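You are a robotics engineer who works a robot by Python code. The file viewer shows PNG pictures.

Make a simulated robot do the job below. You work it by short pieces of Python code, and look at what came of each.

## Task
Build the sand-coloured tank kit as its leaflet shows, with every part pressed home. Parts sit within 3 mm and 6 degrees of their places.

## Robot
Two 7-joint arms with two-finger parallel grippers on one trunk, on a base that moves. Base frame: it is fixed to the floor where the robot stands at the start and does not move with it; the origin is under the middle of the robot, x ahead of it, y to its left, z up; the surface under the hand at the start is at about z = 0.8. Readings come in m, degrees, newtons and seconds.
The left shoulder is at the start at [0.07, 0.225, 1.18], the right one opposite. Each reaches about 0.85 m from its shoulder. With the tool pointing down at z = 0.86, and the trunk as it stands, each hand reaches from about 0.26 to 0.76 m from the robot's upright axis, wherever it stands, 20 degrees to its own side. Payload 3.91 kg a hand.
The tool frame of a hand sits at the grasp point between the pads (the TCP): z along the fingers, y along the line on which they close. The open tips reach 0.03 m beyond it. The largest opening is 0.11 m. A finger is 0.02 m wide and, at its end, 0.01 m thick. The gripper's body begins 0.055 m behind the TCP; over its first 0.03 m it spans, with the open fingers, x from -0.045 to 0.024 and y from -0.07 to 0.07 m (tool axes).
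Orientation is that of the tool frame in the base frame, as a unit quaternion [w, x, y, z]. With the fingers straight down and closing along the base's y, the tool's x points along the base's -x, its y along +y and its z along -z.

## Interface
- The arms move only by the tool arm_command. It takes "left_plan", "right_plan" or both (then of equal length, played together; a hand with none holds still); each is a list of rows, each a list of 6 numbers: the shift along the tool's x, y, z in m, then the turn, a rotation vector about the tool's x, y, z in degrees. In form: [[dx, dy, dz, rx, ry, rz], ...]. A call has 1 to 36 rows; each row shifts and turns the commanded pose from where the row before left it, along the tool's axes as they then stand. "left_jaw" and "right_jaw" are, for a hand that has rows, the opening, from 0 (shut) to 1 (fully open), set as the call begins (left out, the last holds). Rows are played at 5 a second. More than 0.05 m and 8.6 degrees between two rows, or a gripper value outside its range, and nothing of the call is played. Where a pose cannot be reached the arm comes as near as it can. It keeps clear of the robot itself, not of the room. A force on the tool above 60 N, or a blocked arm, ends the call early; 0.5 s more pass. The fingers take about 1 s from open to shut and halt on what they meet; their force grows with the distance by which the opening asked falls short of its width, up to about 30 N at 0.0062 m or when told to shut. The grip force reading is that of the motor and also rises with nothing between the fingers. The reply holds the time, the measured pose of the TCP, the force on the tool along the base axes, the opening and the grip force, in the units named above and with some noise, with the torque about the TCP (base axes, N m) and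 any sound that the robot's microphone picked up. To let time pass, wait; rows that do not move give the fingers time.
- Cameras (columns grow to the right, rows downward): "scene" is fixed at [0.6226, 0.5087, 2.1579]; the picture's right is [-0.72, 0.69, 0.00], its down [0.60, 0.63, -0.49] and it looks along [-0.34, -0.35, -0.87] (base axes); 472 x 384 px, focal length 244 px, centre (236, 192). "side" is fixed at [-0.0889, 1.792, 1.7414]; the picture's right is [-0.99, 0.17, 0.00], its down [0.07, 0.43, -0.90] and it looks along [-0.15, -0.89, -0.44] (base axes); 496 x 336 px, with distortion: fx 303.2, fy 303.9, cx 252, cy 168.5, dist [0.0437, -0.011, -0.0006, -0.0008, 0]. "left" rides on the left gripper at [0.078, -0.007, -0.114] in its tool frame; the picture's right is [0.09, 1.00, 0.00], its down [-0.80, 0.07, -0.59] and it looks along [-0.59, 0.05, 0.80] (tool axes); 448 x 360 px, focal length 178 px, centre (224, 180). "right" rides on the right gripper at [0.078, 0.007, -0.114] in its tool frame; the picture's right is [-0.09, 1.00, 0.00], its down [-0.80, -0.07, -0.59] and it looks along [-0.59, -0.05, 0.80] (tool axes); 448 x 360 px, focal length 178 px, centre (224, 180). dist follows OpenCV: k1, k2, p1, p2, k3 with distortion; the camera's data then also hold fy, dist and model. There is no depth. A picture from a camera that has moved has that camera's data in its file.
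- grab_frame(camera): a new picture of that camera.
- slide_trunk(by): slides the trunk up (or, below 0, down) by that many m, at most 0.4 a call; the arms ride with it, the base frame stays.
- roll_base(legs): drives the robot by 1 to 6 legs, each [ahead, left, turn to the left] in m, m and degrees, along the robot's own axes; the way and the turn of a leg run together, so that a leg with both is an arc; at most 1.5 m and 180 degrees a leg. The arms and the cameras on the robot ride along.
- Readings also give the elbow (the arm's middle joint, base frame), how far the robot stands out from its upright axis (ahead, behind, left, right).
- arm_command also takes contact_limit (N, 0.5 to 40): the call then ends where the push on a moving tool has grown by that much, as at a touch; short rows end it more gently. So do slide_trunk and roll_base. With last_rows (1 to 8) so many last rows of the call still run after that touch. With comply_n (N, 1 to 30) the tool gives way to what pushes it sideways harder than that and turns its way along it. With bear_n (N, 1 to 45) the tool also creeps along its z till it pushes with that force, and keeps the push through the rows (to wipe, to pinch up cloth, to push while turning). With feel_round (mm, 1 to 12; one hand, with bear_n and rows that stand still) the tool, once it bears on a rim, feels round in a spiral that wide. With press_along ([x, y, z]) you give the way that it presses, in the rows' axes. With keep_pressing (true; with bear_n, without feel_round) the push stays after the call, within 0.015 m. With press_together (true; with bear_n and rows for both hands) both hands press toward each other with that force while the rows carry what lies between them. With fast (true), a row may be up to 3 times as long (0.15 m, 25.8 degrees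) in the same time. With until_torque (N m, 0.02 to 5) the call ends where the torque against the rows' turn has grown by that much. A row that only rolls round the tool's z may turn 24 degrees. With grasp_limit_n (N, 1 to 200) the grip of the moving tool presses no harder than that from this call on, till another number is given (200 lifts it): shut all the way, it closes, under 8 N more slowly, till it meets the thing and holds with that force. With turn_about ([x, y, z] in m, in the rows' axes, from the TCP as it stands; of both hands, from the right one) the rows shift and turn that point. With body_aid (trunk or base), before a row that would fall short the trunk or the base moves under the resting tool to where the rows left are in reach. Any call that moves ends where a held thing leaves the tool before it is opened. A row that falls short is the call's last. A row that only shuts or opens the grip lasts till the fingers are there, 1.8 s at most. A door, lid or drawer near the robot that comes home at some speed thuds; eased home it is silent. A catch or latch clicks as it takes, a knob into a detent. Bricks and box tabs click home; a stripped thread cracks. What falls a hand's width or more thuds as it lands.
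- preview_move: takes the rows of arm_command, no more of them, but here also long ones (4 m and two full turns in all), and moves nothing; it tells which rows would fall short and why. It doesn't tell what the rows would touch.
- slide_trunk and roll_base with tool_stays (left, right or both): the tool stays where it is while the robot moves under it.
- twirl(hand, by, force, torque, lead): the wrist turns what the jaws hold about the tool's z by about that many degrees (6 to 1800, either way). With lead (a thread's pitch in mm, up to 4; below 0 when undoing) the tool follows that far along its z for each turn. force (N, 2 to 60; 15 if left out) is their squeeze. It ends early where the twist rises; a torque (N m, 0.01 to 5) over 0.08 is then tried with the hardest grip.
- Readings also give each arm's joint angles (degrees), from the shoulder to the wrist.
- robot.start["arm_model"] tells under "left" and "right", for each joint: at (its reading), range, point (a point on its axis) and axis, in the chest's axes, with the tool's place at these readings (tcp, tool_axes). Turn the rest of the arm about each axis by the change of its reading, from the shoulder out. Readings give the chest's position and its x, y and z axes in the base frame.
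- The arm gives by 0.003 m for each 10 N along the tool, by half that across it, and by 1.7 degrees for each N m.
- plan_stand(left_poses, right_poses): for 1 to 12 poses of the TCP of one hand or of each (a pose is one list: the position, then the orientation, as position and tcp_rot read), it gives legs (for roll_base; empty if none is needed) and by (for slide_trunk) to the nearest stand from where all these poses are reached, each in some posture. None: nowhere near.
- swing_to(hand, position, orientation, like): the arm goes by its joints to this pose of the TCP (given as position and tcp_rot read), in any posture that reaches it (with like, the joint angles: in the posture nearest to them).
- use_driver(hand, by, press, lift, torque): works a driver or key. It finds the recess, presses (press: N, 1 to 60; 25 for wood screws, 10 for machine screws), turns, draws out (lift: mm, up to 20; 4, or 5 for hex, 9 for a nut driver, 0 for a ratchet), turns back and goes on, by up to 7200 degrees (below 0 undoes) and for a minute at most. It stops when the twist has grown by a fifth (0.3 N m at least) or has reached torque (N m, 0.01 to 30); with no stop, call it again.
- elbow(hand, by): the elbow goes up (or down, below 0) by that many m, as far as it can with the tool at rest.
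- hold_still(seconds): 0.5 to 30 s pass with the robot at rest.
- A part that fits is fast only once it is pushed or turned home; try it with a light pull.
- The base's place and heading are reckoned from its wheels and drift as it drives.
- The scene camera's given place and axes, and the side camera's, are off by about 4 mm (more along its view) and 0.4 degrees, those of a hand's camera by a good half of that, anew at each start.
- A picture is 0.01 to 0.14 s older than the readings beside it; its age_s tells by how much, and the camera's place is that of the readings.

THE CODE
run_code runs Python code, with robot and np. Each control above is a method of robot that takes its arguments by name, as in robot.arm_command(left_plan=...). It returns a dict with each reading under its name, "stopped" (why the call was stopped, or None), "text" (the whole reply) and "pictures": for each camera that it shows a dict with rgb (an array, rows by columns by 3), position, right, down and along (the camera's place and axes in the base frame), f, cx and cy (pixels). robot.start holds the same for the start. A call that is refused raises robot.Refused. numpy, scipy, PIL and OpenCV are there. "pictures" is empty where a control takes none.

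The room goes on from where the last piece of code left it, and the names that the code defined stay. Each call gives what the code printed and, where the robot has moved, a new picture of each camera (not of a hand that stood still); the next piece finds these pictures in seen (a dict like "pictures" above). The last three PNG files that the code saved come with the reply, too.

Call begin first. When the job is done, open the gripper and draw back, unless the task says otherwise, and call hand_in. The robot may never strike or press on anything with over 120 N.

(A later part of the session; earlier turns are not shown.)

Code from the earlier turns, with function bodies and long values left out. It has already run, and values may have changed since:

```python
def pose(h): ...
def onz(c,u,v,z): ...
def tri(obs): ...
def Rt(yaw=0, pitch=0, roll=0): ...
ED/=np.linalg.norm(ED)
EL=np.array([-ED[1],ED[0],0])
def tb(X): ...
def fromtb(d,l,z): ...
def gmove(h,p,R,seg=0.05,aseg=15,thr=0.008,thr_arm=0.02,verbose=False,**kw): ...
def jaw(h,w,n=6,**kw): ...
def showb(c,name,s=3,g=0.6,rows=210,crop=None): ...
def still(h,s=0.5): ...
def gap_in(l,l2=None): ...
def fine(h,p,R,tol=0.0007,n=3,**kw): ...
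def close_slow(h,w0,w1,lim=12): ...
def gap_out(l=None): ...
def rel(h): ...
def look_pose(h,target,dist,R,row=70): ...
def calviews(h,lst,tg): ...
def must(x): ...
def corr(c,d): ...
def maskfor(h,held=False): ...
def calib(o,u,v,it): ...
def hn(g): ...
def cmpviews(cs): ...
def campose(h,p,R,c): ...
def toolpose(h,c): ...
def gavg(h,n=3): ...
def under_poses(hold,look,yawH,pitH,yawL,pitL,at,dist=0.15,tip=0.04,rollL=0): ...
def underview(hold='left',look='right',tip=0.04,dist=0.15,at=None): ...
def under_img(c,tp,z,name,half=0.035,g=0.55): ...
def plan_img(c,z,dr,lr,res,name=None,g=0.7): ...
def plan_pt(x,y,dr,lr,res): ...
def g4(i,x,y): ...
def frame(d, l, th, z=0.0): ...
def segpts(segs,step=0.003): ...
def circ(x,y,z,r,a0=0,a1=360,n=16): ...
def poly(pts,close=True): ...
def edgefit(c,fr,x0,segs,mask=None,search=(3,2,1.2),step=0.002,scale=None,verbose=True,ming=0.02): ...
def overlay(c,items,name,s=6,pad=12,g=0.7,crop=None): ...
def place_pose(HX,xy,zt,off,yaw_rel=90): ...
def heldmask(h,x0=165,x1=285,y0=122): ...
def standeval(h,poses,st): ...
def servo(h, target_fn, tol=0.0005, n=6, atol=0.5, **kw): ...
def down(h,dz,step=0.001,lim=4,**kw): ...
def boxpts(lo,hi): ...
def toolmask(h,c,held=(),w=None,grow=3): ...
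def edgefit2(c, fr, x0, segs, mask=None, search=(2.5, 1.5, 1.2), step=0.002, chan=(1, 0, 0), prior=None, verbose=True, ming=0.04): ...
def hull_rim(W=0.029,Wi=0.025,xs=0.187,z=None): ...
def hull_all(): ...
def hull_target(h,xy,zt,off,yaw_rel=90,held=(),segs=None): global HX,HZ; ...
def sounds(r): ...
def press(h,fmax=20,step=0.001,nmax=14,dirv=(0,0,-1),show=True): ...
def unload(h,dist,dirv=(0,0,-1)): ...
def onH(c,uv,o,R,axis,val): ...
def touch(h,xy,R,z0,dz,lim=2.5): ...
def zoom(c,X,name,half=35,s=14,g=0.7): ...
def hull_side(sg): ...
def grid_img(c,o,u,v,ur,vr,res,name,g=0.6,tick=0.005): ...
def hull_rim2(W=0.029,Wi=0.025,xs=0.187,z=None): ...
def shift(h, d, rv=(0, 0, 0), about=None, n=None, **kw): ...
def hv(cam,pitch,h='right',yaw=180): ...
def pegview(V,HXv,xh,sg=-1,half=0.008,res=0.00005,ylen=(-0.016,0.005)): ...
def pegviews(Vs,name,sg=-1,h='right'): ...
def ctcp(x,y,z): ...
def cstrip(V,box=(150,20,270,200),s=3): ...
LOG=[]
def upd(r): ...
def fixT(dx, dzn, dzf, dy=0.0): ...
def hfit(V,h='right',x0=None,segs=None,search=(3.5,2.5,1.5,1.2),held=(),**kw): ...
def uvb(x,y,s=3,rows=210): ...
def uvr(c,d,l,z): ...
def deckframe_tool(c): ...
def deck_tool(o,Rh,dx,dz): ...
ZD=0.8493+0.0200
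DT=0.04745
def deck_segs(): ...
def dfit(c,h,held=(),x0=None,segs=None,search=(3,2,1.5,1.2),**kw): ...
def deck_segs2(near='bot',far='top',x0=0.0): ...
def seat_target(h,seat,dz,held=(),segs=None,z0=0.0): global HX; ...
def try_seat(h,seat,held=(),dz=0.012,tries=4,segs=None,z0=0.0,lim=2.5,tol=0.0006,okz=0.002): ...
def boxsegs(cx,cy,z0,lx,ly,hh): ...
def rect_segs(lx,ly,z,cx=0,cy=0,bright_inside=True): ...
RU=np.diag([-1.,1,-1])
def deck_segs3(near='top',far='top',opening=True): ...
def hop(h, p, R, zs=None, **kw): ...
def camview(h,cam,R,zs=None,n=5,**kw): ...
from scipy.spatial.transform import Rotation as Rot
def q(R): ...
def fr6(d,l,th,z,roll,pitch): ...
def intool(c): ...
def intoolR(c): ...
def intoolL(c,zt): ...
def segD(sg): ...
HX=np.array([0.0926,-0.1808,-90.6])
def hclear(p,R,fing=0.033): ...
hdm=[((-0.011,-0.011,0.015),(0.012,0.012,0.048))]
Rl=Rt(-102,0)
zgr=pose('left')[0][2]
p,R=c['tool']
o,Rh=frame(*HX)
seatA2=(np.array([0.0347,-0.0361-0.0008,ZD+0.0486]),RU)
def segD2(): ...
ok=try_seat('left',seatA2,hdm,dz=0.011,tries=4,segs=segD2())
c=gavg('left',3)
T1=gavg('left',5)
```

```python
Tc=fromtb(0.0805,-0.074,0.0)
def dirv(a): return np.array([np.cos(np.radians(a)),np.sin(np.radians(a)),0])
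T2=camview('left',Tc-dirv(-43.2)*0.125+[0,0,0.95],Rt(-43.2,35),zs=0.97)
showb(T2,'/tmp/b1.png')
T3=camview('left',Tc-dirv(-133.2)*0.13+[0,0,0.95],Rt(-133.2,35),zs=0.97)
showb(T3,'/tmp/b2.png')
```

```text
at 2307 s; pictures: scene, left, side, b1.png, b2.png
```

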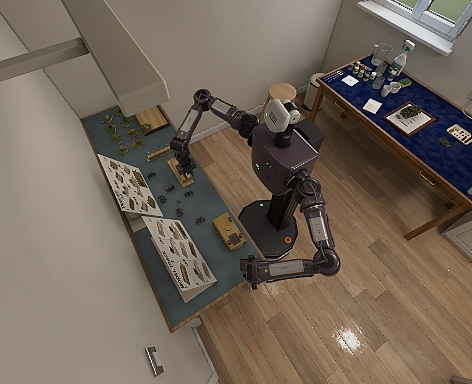

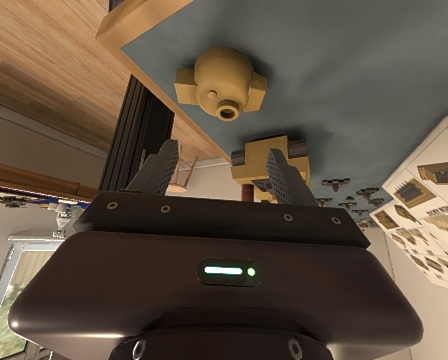

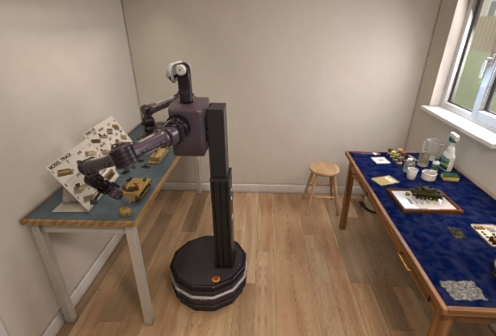

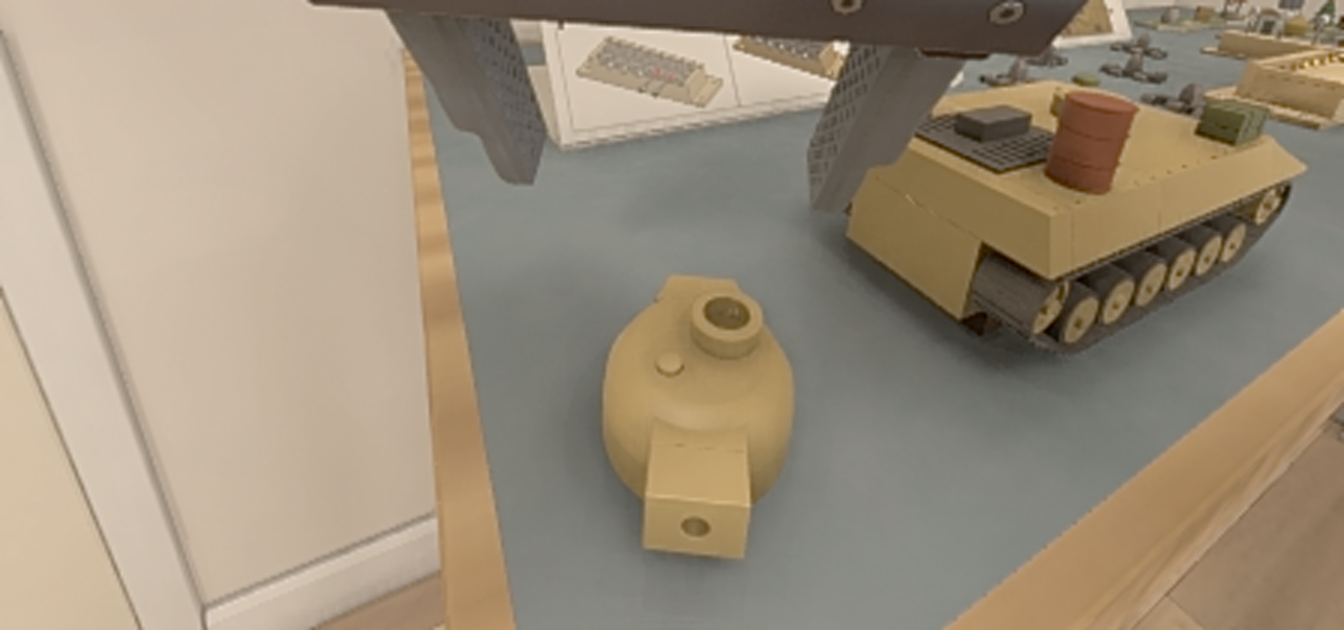

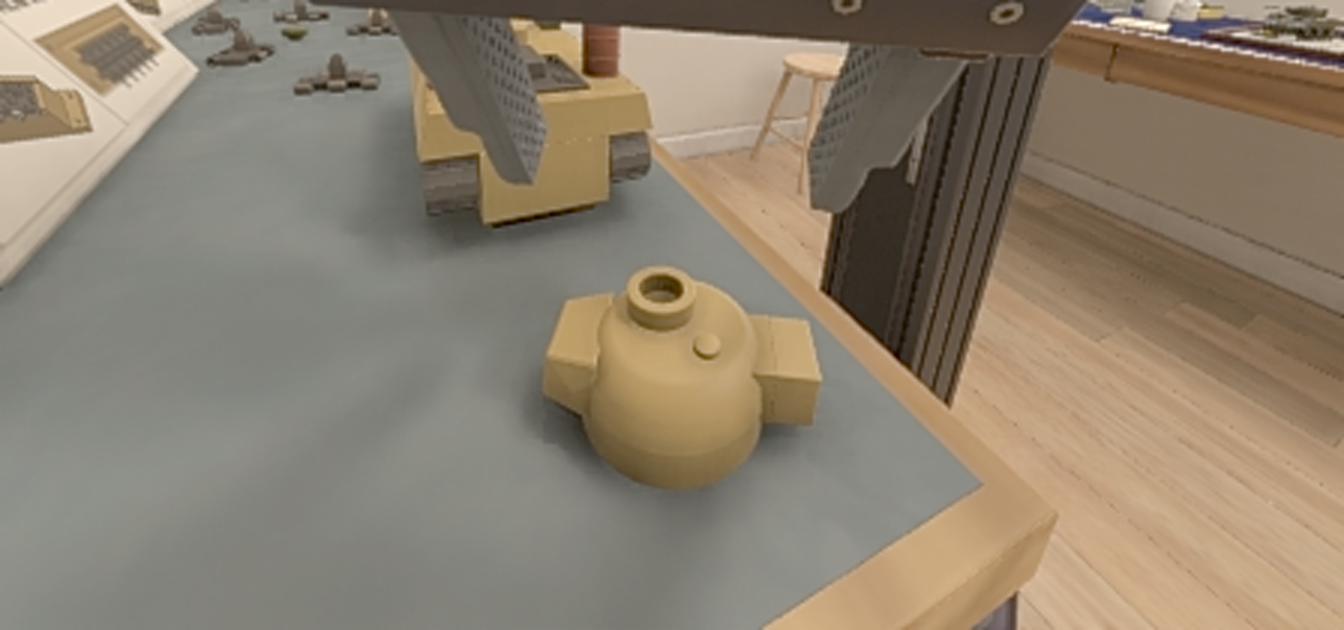

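```python
def T(*a): 
    X,e=tri([(c,*uvb(x,y)) for c,x,y in a]);return X,e
pts={'A':T((T1,771,380),(T2,750,505),(T3,808,320)),'B':T((T1,735,447),(T2,645,498),(T3,821,378)),
'Bb':T((T2,643,549),(T3,811,424)),'cup':T((T1,652,297),(T2,727,312),(T3,661,287)),
'r1':T((T1,557,298),(T2,670,276),(T3,546,354)),'r2':T((T1,601,248),(T2,737,280),(T3,567,301))}
for k,(X,e) in pts.items(): print(k,tb(X),e)
fm=(pts['A'][0]+pts['B'][0])/2;rm=(pts['r1'][0]+pts['r2'][0])/2
ax=fm-rm;ax[2]=0;print(np.linalg.norm(ax));ax/=np.linalg.norm(ax);print(np.degrees(np.arctan2(ax[1],ax[0])))
ay=np.cross([0,0,1],ax)
grid_img(T2,fm,ay,np.array([0,0,1.]),(-0.02,0.02),(-0.028,0.005),0.00005,'/tmp/g1.png')
grid_img(T3,Tc+[0,0,0.8],ax,ay,(-0.05,0.05),(-0.04,0.04),0.00012,'/tmp/g2.png')
grid_img(T1,Tc+[0,0,0.812],ax,ay,(-0.05,0.05),(-0.04,0.04),0.00012,'/tmp/g3.png')
```

```text
A [ 0.0383 -0.066   0.8254] [0.0006, 0.0006, 0.0006]
B [ 0.0503 -0.0455  0.8253] [0.0008, 0.0011, 0.0013]
Bb [ 0.0501 -0.0461  0.8075] [0.0012, 0.0012]
cup [ 0.0824 -0.0868  0.837 ] [0.0007, 0.0005, 0.0005]
r1 [ 0.1192 -0.0864  0.8248] [0.0009, 0.0009, 0.0009]
r2 [ 0.1066 -0.1076  0.8243] [0.0003, 0.0003, 0.0001]
0.08006103658549896
136.94971168683213
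at 2307 s; pictures: g1.png, g2.png, g3.png
```

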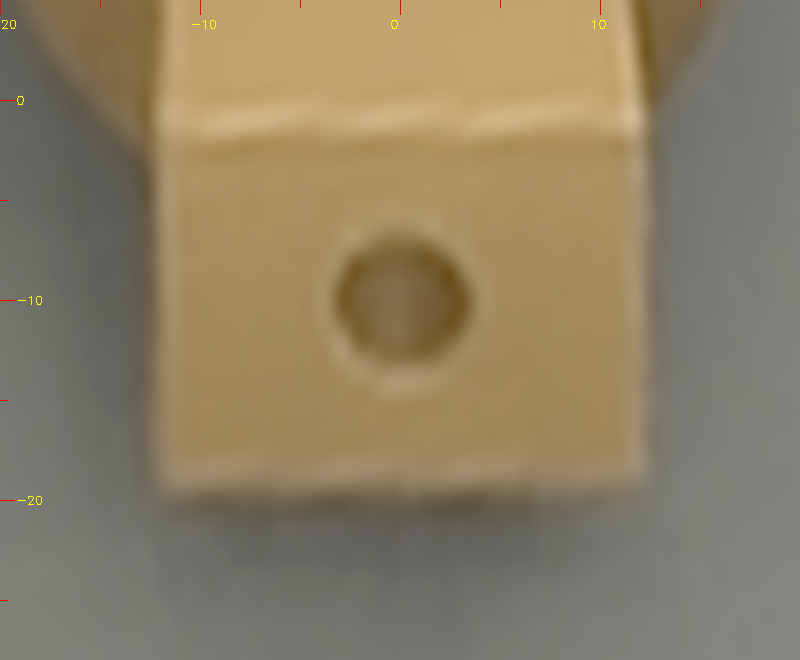

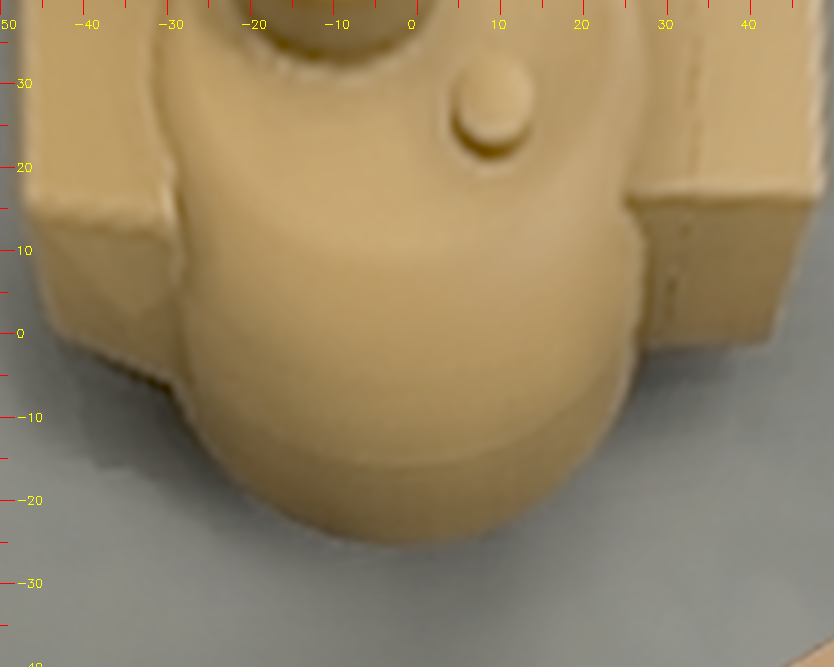

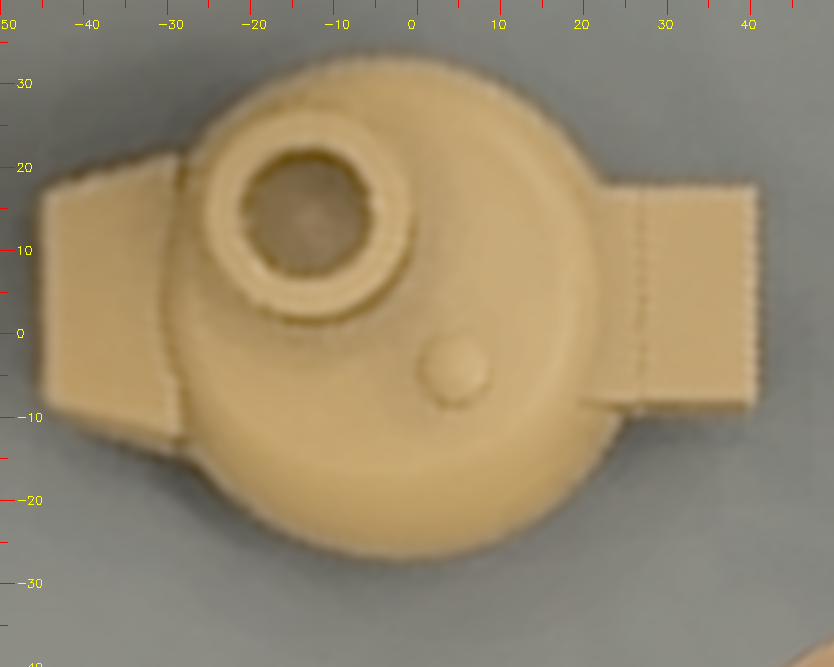

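```python
TUR=(poly([(0.027,-0.01225,0.025),(0.0427,-0.01225,0.025),(0.0427,0.01225,0.025),(0.027,0.01225,0.025)],False)
    +poly([(-0.025,0.016,0.0245),(-0.0374,0.0125,0.0245),(-0.0374,-0.0125,0.0245),(-0.025,-0.016,0.0245)],False))
TURB=circ(0,0,0.011,0.0298,35,145,8)+circ(0,0,0.011,0.0298,215,325,8)
TURC=circ(-0.006,0.007,0.037,0.0107)
xt=[0.0809,-0.0778,148.95,0.8]
hop('left',pose('left')[0]*[1,1,0]+[0,0,0.97],pose('left')[1],zs=0.97)
must(gmove('left',fromtb(0.08,-0.078,0.97),Rt(-150,0)))
must(gmove('left',fromtb(0.0809,-0.0778,0.97),Rt(-223.05,0)))
hop('left',fromtb(0.0809,-0.0778,0.878),Rt(-223.05,0),zs=0.97)
upd(robot.hold_still(seconds=0.5))
c=gavg('left',5)
overlay(c,[(frame(*xt),TUR+TURB+TURC,(255,0,0))],'/tmp/o1.png',s=10,g=0.6)
overlay(T1,[(frame(*xt),TUR+TURB+TURC,(255,0,0))],'/tmp/o2.png',s=10,g=0.6)
```

```text
[ 0.0792 -0.0764  0.97  ] [110.8, 67.0, -117.6, 126.7, -78.1, 1.3, 10.3] {'h0': 0.203, 'h1': 0.238, 'h3': 0.243, 'h2': 0.276} elbow [-0.0937  0.1506  1.2915] F [-0.3, -0.5, -0.4]
[ 0.083  -0.0784  0.9698] [112.4, 65.7, -119.2, 126.0, -77.8, 2.3, -62.7] {'h0': 0.21, 'h3': 0.225, 'h1': 0.242, 'h2': 0.276} elbow [-0.0876  0.1487  1.295 ] F [0.4, -0.9, -0.3]
at 2321 s; pictures: scene, left, side, o1.png, o2.png
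```

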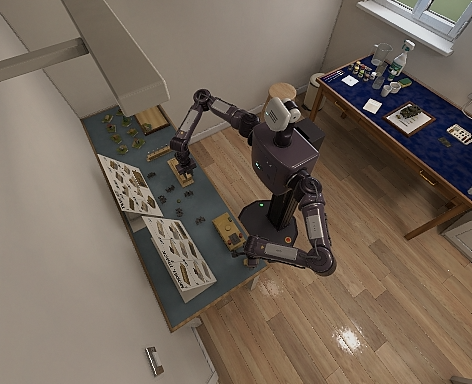

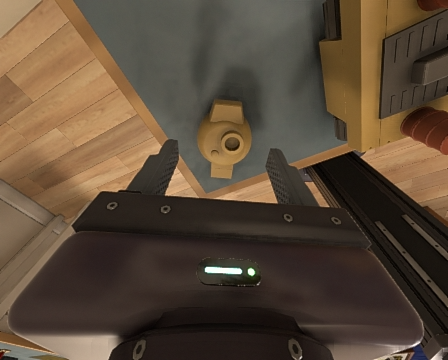

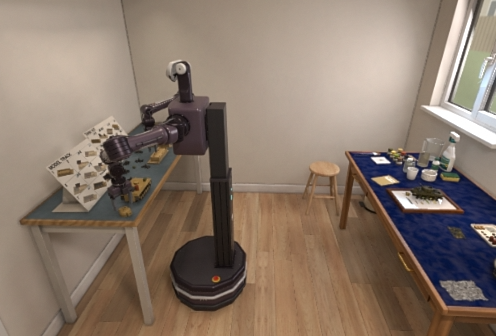

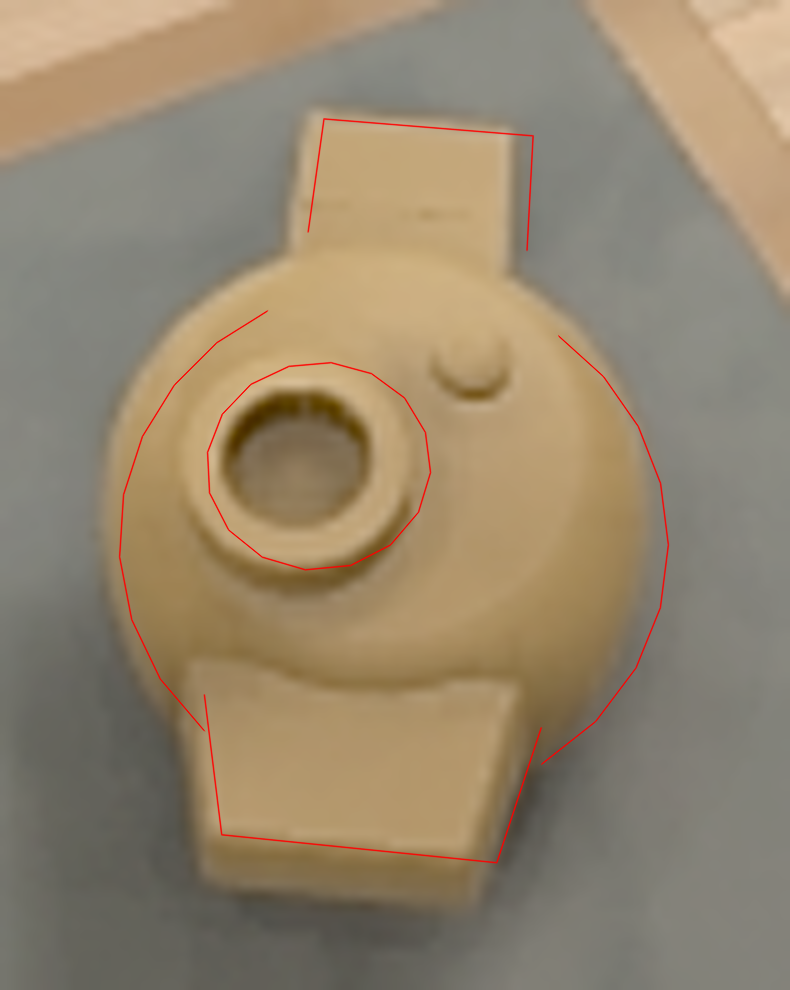

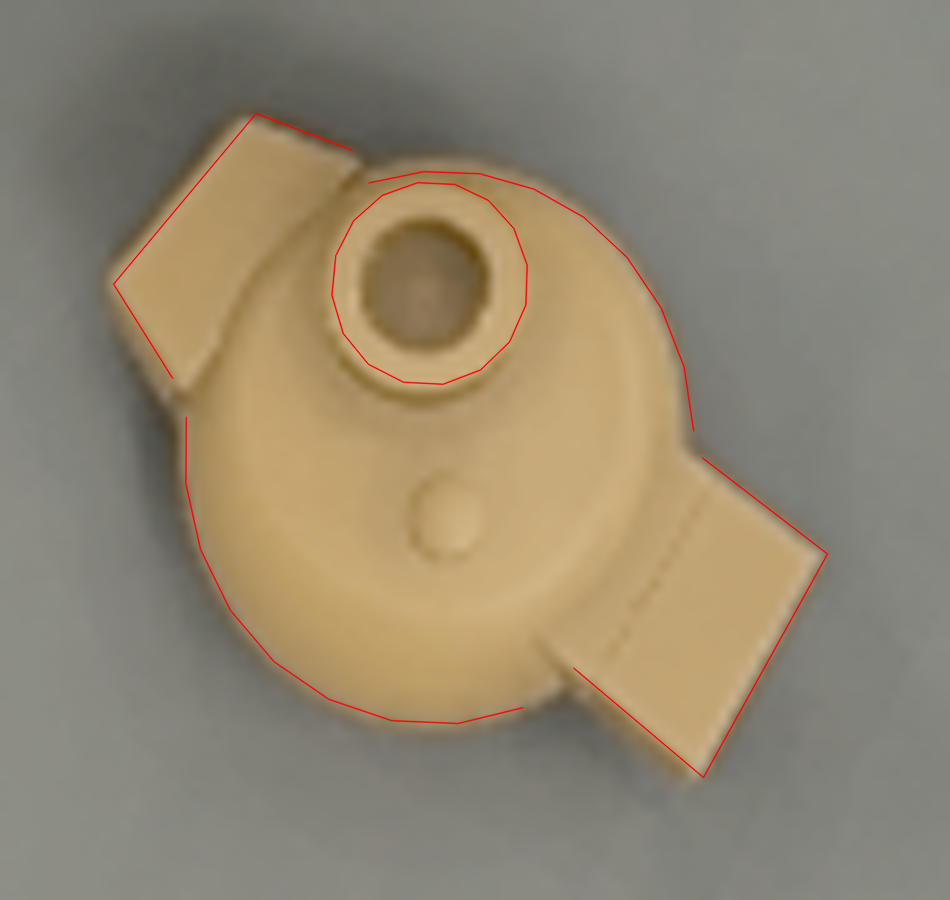

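```python
ot,Rt_=frame(*xt)
pg=ot+Rt_@[0.0003,0.0012,0.052]
jaw('left',0.074)
fine('left',pg,Rt_@RU,step=0.005,contact_limit=3)
down('left',0.018,step=0.0015,lim=2.5)
jaw('left',0.0,n=8,grasp_limit_n=15)
zgt=pose('left')[0][2];print(zgt)
shift('left',(0,0,0.03),step=0.002)
still('left')
c=gavg('left',6)
def fit_tur(c,zg,x0=(0,0,0)):
    fr=intoolL(c,zg-0.8)
    x=edgefit2(c,fr,list(x0),TUR[:3]*2+[((-0.0374,0.0125,0.007),(-0.0374,-0.0125,0.007))]*2,toolmask('left',c,grow=1),search=(3,2,1.5),chan=(1,0,-1),ming=0.02)
    return x,fr
xi,fr=fit_tur(c,zgt)
overlay(c,[(fr(*xi),TUR+TURB+TURC+circ(0,0,0,0.029,120,240,8),(255,0,0))],'/tmp/o1.png',s=10,g=0.6)
```

```text
left t 2322.4 p [0.3515, 0.3247, 0.8775] F [-1.2, -0.1, -0.2] M [-0.01, -0.01, 0.0] w 0.0752 gf 0.1 j [98.1, 62.1, -123.9, 119.1, -64.6, -9.7, -66.6] | stopped: None
   >> left joints allow a turn about the tool's z of: [110.0, -240.0]
  at [ 0.0795 -0.0788  0.8505] err [-0.5 -0.  -1.5] [-0.3  0.1 -0.2]
down -> [ 0.0807 -0.0769  0.8327] F [-0.7, 0.4, -1.4] M [0.02, -0.02, -0.01] w 0.0739 free []
left t 2331.7 p [0.3547, 0.3259, 0.8334] F [-0.6, -0.7, 1.2] M [-0.01, -0.04, -0.01] w 0.0574 gf 14.9 j [91.5, 59.3, -125.1, 113.5, -58.1, -11.9, -70.4] | stopped: None
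   >> left joints allow a turn about the tool's z of: [100.0, -250.0]
0.8334
  still left [ 0.0805 -0.077   0.8633] F [-0.5, 0.3, 0.2] M [-0.05, -0.04, 0.01] w 0.0574
fit [-0.0005  0.0011  0.6403] n 26 / 76 rms px 0.09
at 2336 s; pictures: scene, left, side, o1.png
```

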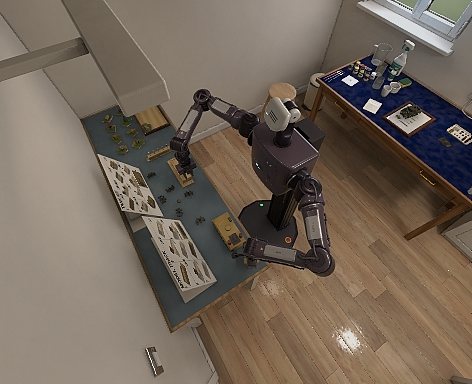

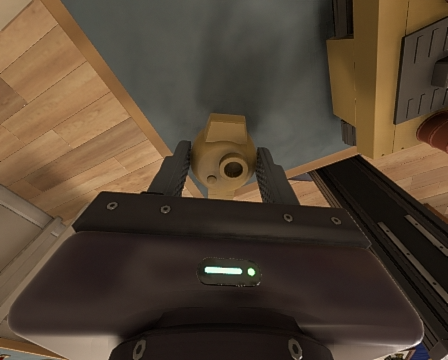

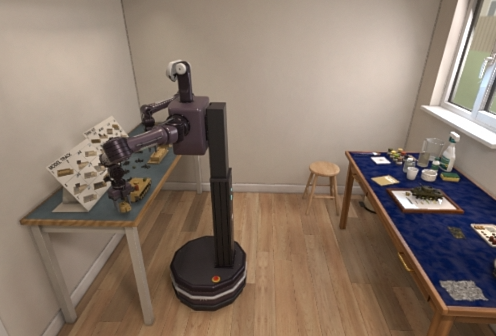

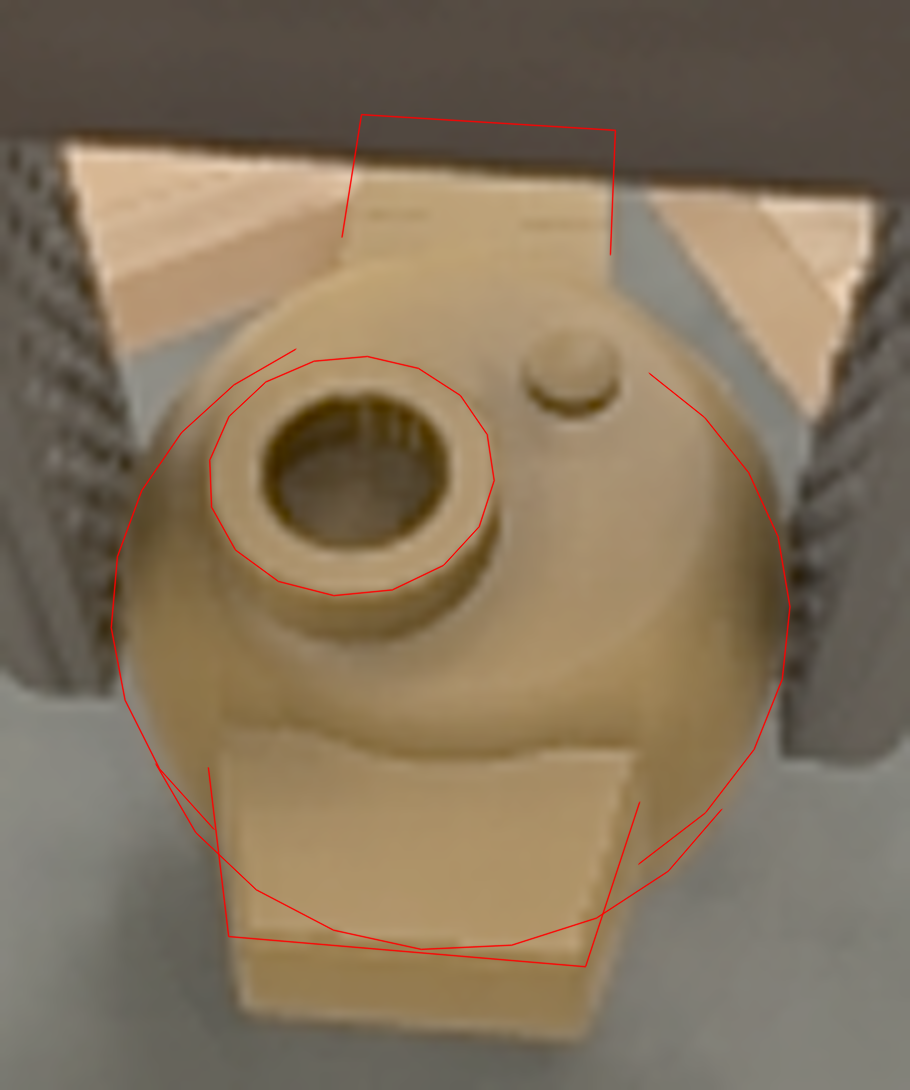

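```python
hop('left',pose('left')[0]*[1,1,0]+[0,0,0.985],pose('left')[1],zs=0.985)
must(gmove('left',fromtb(0.09,-0.10,0.985),Rt(-160,0)))
must(gmove('left',fromtb(0.09,-0.12,0.985),Rt(-102.6,0)))
o,Rh=frame(*HX)
seatT=(np.array([0.1116-0.0002,-0.0010,ZD+0.0334]),Rot.from_euler('z',-0.3,degrees=True).as_matrix()@RU)
htur=[((-0.044,-0.031,-0.005),(0.031,0.031,0.034)),((0.0,-0.018,0.007),(0.039,0.018,0.029))]
hop('left',o+Rh@seatT[0]+[0,0,0.022],Rh@seatT[1],zs=0.985)
upd(robot.hold_still(seconds=0.5))
c=gavg('left',4)
segT3=deck_segs3(opening=False)+rect_segs(0.0595,0.047,ZD+0.003,0.03995,0,False)
x=dfit(c,'left',htur,segs=segT3)
overlay(c,[(frame(*x),segT3,(255,0,0))],'/tmp/o1.png',s=4,g=0.6,crop=(120,0,340,210))
```

```text
[ 0.0913 -0.0995  0.9851] [113.8, 61.2, -118.6, 125.8, -77.1, 4.6, 4.7] {'h0': 0.21, 'h3': 0.227, 'h1': 0.236, 'h2': 0.276} elbow [-0.0697  0.1341  1.3139] F [0.0, 0.9, -0.1]
[ 0.0918 -0.1196  0.9846] [114.4, 56.8, -119.1, 125.7, -75.7, 6.0, 66.0] {'h0': 0.2, 'h1': 0.229, 'h2': 0.263, 'wrist': 0.275} elbow [-0.0556  0.1211  1.3178] F [0.1, -0.3, -0.3]
fit [  0.0941  -0.179  -90.8322   0.0002] n 163 / 378 rms px 0.38
at 2352 s; pictures: scene, left, side, o1.png
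```

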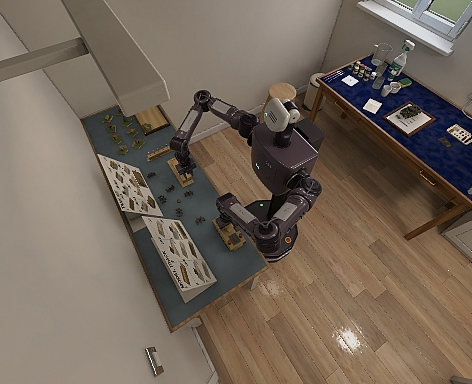

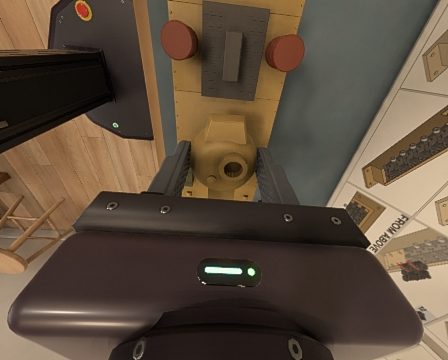

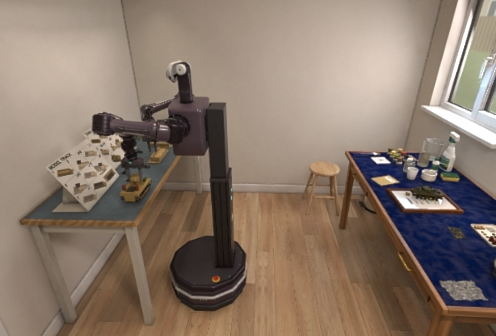

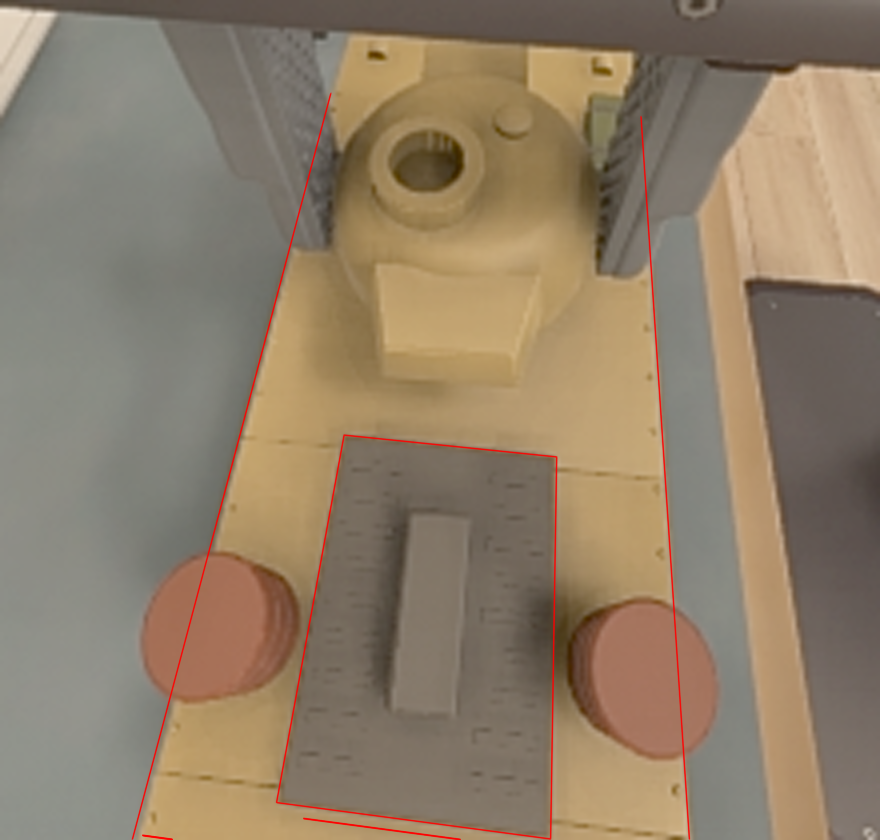

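```python
segT4=[((0.10,DT,ZD),(0.052,DT,ZD)),((0.052,-DT,ZD),(0.10,-DT,ZD)),((0.018,DT,ZD),(0.006,DT,ZD)),((0.006,-DT,ZD),(0.018,-DT,ZD))]+rect_segs(0.0595,0.047,ZD+0.003,0.03995,0,False)
n0=len(LOG)
ok=try_seat('left',seatT,htur,dz=0.015,tries=3,segs=segT4)
print(ok,LOG[n0:])
c=gavg('left',3);showb(c,'/tmp/b1.png')
```

```text
fit [  0.0941  -0.179  -90.8736   0.0002] n 143 / 162 rms px 0.34
   servo err mm [ 1.8 -0.7  8.1] deg [0.15 0.11 0.34]
fit [  0.096   -0.1794 -90.8589   0.001 ] n 154 / 162 rms px 0.37
   servo err mm [-0.5  0.6 -0. ] deg [ 0.18  0.01 -0.24]
fit [  0.0944  -0.1786 -90.8475   0.0013] n 149 / 162 rms px 0.36
   servo err mm [-0.1  0.5 -0.5] deg [ 0.16  0.06 -0.24]
   **  heard: snap t 2359.6
down -> [ 0.0919 -0.2892  0.9037] F [-0.2, 0.1, -0.8] M [-0.05, -0.03, -0.02] w 0.0574 STOP []
fit [  0.0954  -0.1799 -91.3386  -0.001 ] n 126 / 162 rms px 0.29
  -> off seat mm [0.3 0.5 1.6]
True [(2359.6, 'heard: snap')]
at 2360 s; pictures: scene, left, side, b1.png
```

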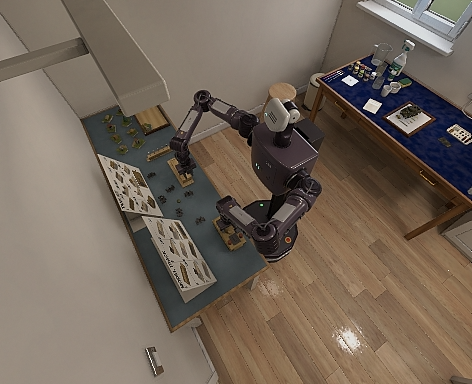

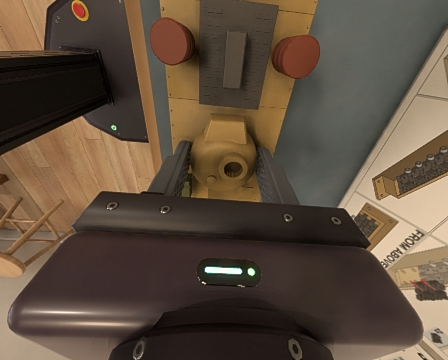

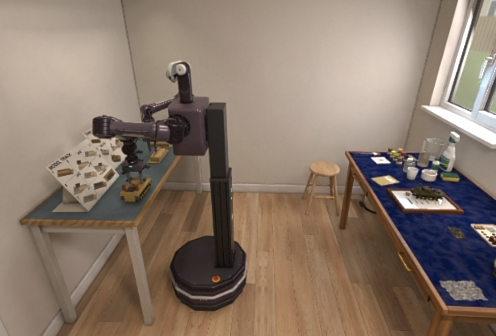

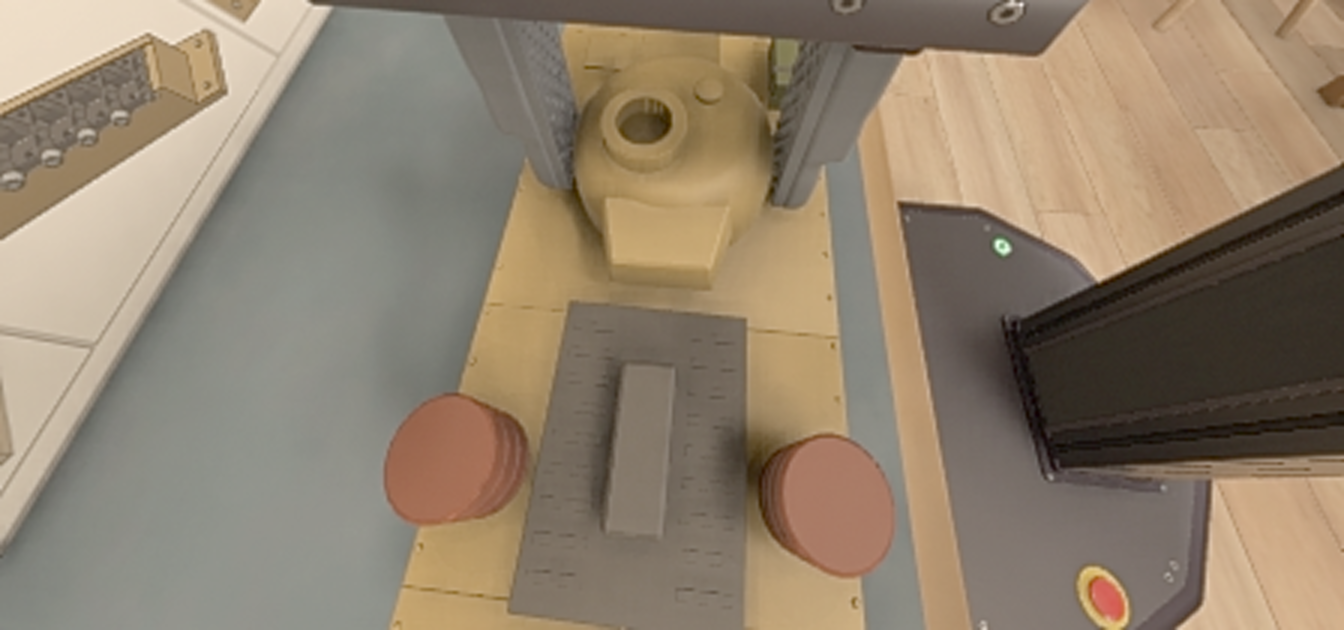

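```python
tot=press('left',fmax=7,step=0.0007,nmax=7)
unload('left',tot)
jaw('left',0.072)
shift('left',(0,0,0.045),step=0.002)
upd(robot.hold_still(seconds=0.5))
c=gavg('left',5);showb(c,'/tmp/b1.png')
x=dfit(c,'left',segs=segT4);HX=x[:3].copy();oo,R_=frame(*x)
overlay(c,[((oo,R_),segT4,(255,0,0)),((oo+R_@[0.1116,0,ZD],R_),TUR+TURB+TURC,(0,0,255))],'/tmp/o1.png',s=6,g=0.6)
hop('left',fromtb(0.10,-0.08,1.01),Rt(-102,0),zs=1.0)
jaw('right',0.036)
must(gmove('right',fromtb(0.245,-0.633,0.93),Rt(78,0)))
hop('right',fromtb(0.245,-0.633,0.875),Rt(78,0),zs=0.93)
upd(robot.hold_still(seconds=0.5))
c=gavg('right',5);H1=c;showb(c,'/tmp/b2.png')
```

```text
[ 0.0916 -0.2892  0.9036] F [-0.2, -0.2, 1.6] M [-0.06, -0.11, -0.01] w 0.0574 []
   [ 0.0917 -0.2893  0.9036] F [-0.5, 1.2, 2.4] M [-0.09, -0.11, 0.01] w 0.0574 []
   [ 0.0916 -0.2894  0.9036] F [-0.5, 1.9, 4.7] M [-0.04, -0.12, 0.01] w 0.0574 []
   [ 0.0916 -0.2895  0.9035] F [0.0, 2.8, 7.3] M [-0.01, -0.09, 0.03] w 0.0574 []
  unloaded [ 0.0916 -0.2902  0.9026] F [-0.8, -0.2, -1.4] []
left t 2366.0 p [0.3184, 0.1154, 0.9032] F [-0.1, 1.1, 0.3] M [0.02, 0.01, 0.01] w 0.0724 gf 0.0 j [100.8, 20.2, -118.5, 111.8, -63.4, 0.4, 88.8] | stopped: None
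   >> left joints allow a turn about the tool's z of: [270.0, -90.0]
fit [  0.0947  -0.1795 -91.0979   0.0013] n 159 / 162 rms px 0.31
right t 2376.4 p [0.2604, -0.2927, 0.9298] F [0.5, 0.3, -0.1] M [0.0, -0.02, -0.02] w 0.036 gf 0.1 j [96.4, 72.4, -108.8, 108.8, -77.1, -2.3, 35.6] | stopped: None
   >> right joints allow a turn about the tool's z of: [130.0, -210.0]
[ 0.2454 -0.6339  0.9301] [97.6, 44.5, -112.4, 82.4, -73.5, 7.2, 37.8] {'h0': 0.121, 'h1': 0.133, 'h2': 0.144, 'wrist': 0.17} elbow [ 0.0007 -0.768   1.2714] F [-0.1, -1.0, -0.8]
at 2383 s; pictures: scene, right, left, side, b1.png, o1.png, b2.png
```

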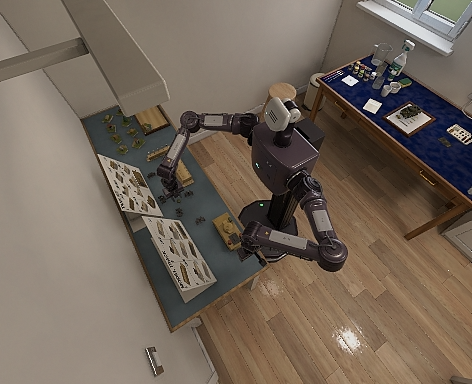

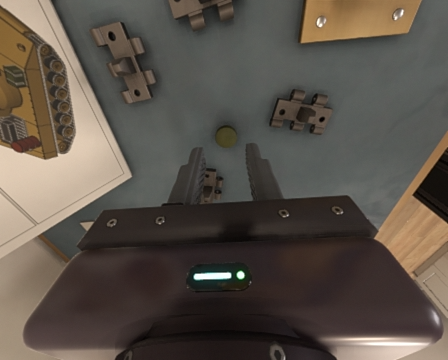

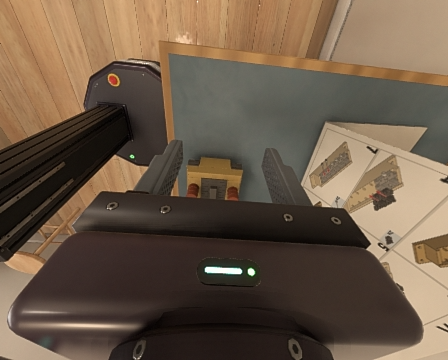

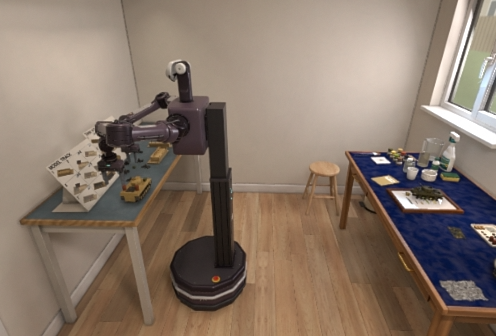

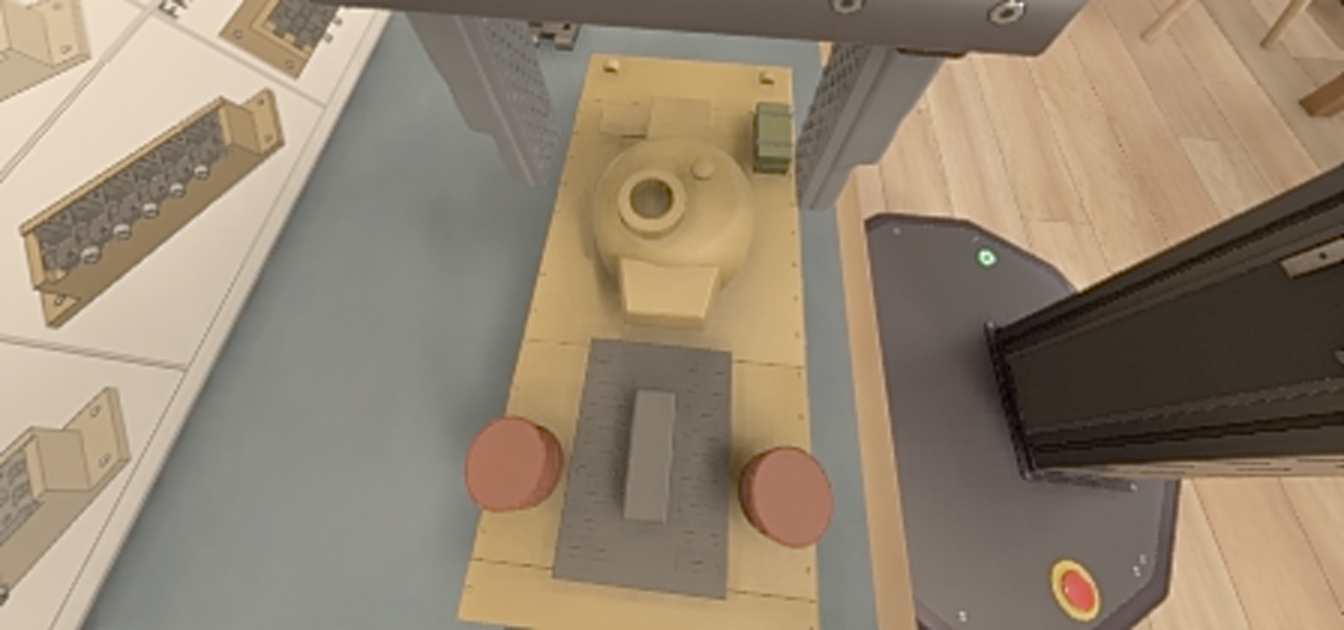

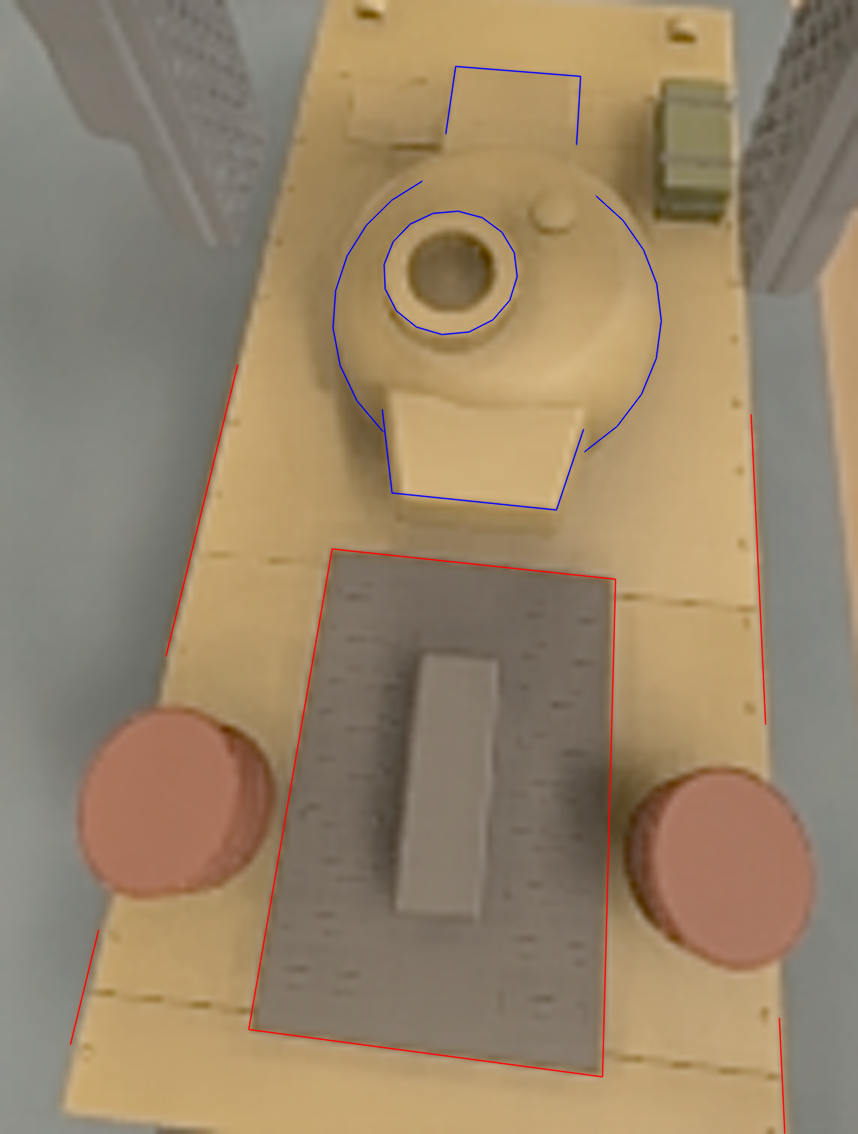

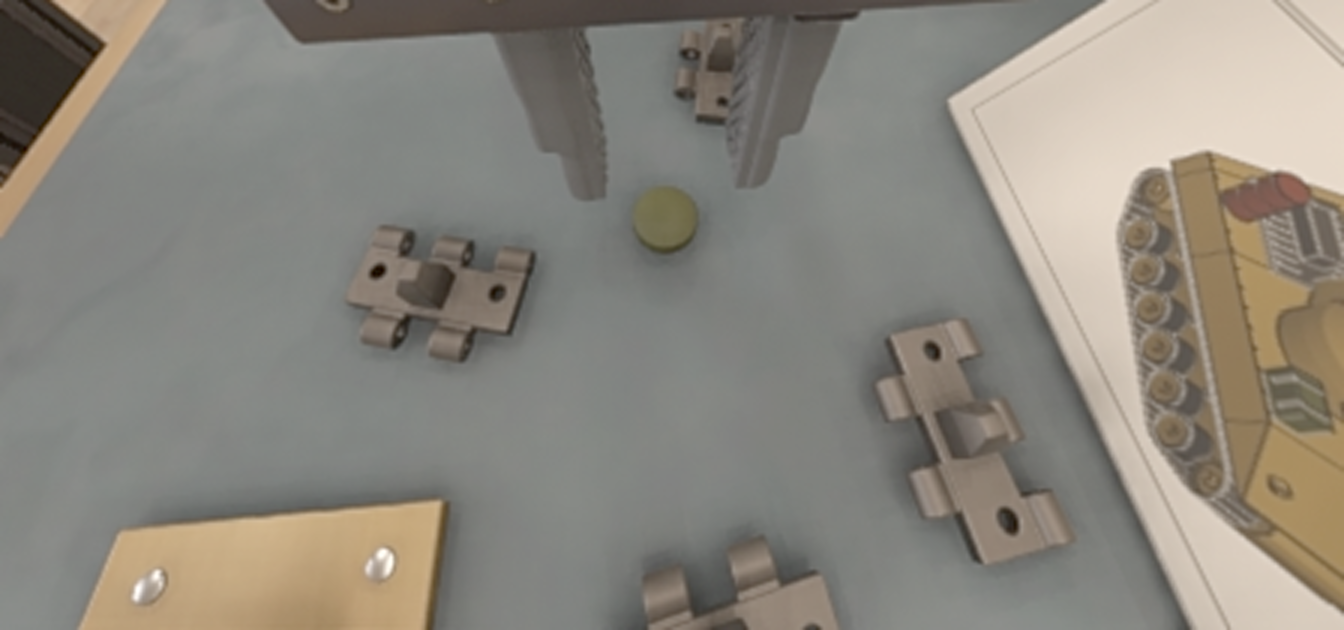

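```python
Hc=onz(H1,*uvb(665,216),0.811);print(tb(Hc))
H2=camview('right',Hc*[1,1,0]-dirv(30)*0.15+[0,0,0.905],Rt(30,45),zs=0.92)
showb(H2,'/tmp/b1.png')
grid_img(H2,Hc*[1,1,0]+[0,0,0.8],-np.cross([0,0,1],dirv(30)),np.array([0,0,1.]),(-0.02,0.02),(-0.01,0.025),0.00005,'/tmp/g1.png')
grid_img(H1,Hc,ED,EL,(-0.02,0.02),(-0.02,0.02),0.00005,'/tmp/g2.png')
print(H2['position']-Hc)
```

```text
[ 0.245  -0.6339  0.811 ]
[-0.1301 -0.0777  0.0928]
at 2389 s; pictures: scene, right, side, b1.png, g1.png, g2.png
```

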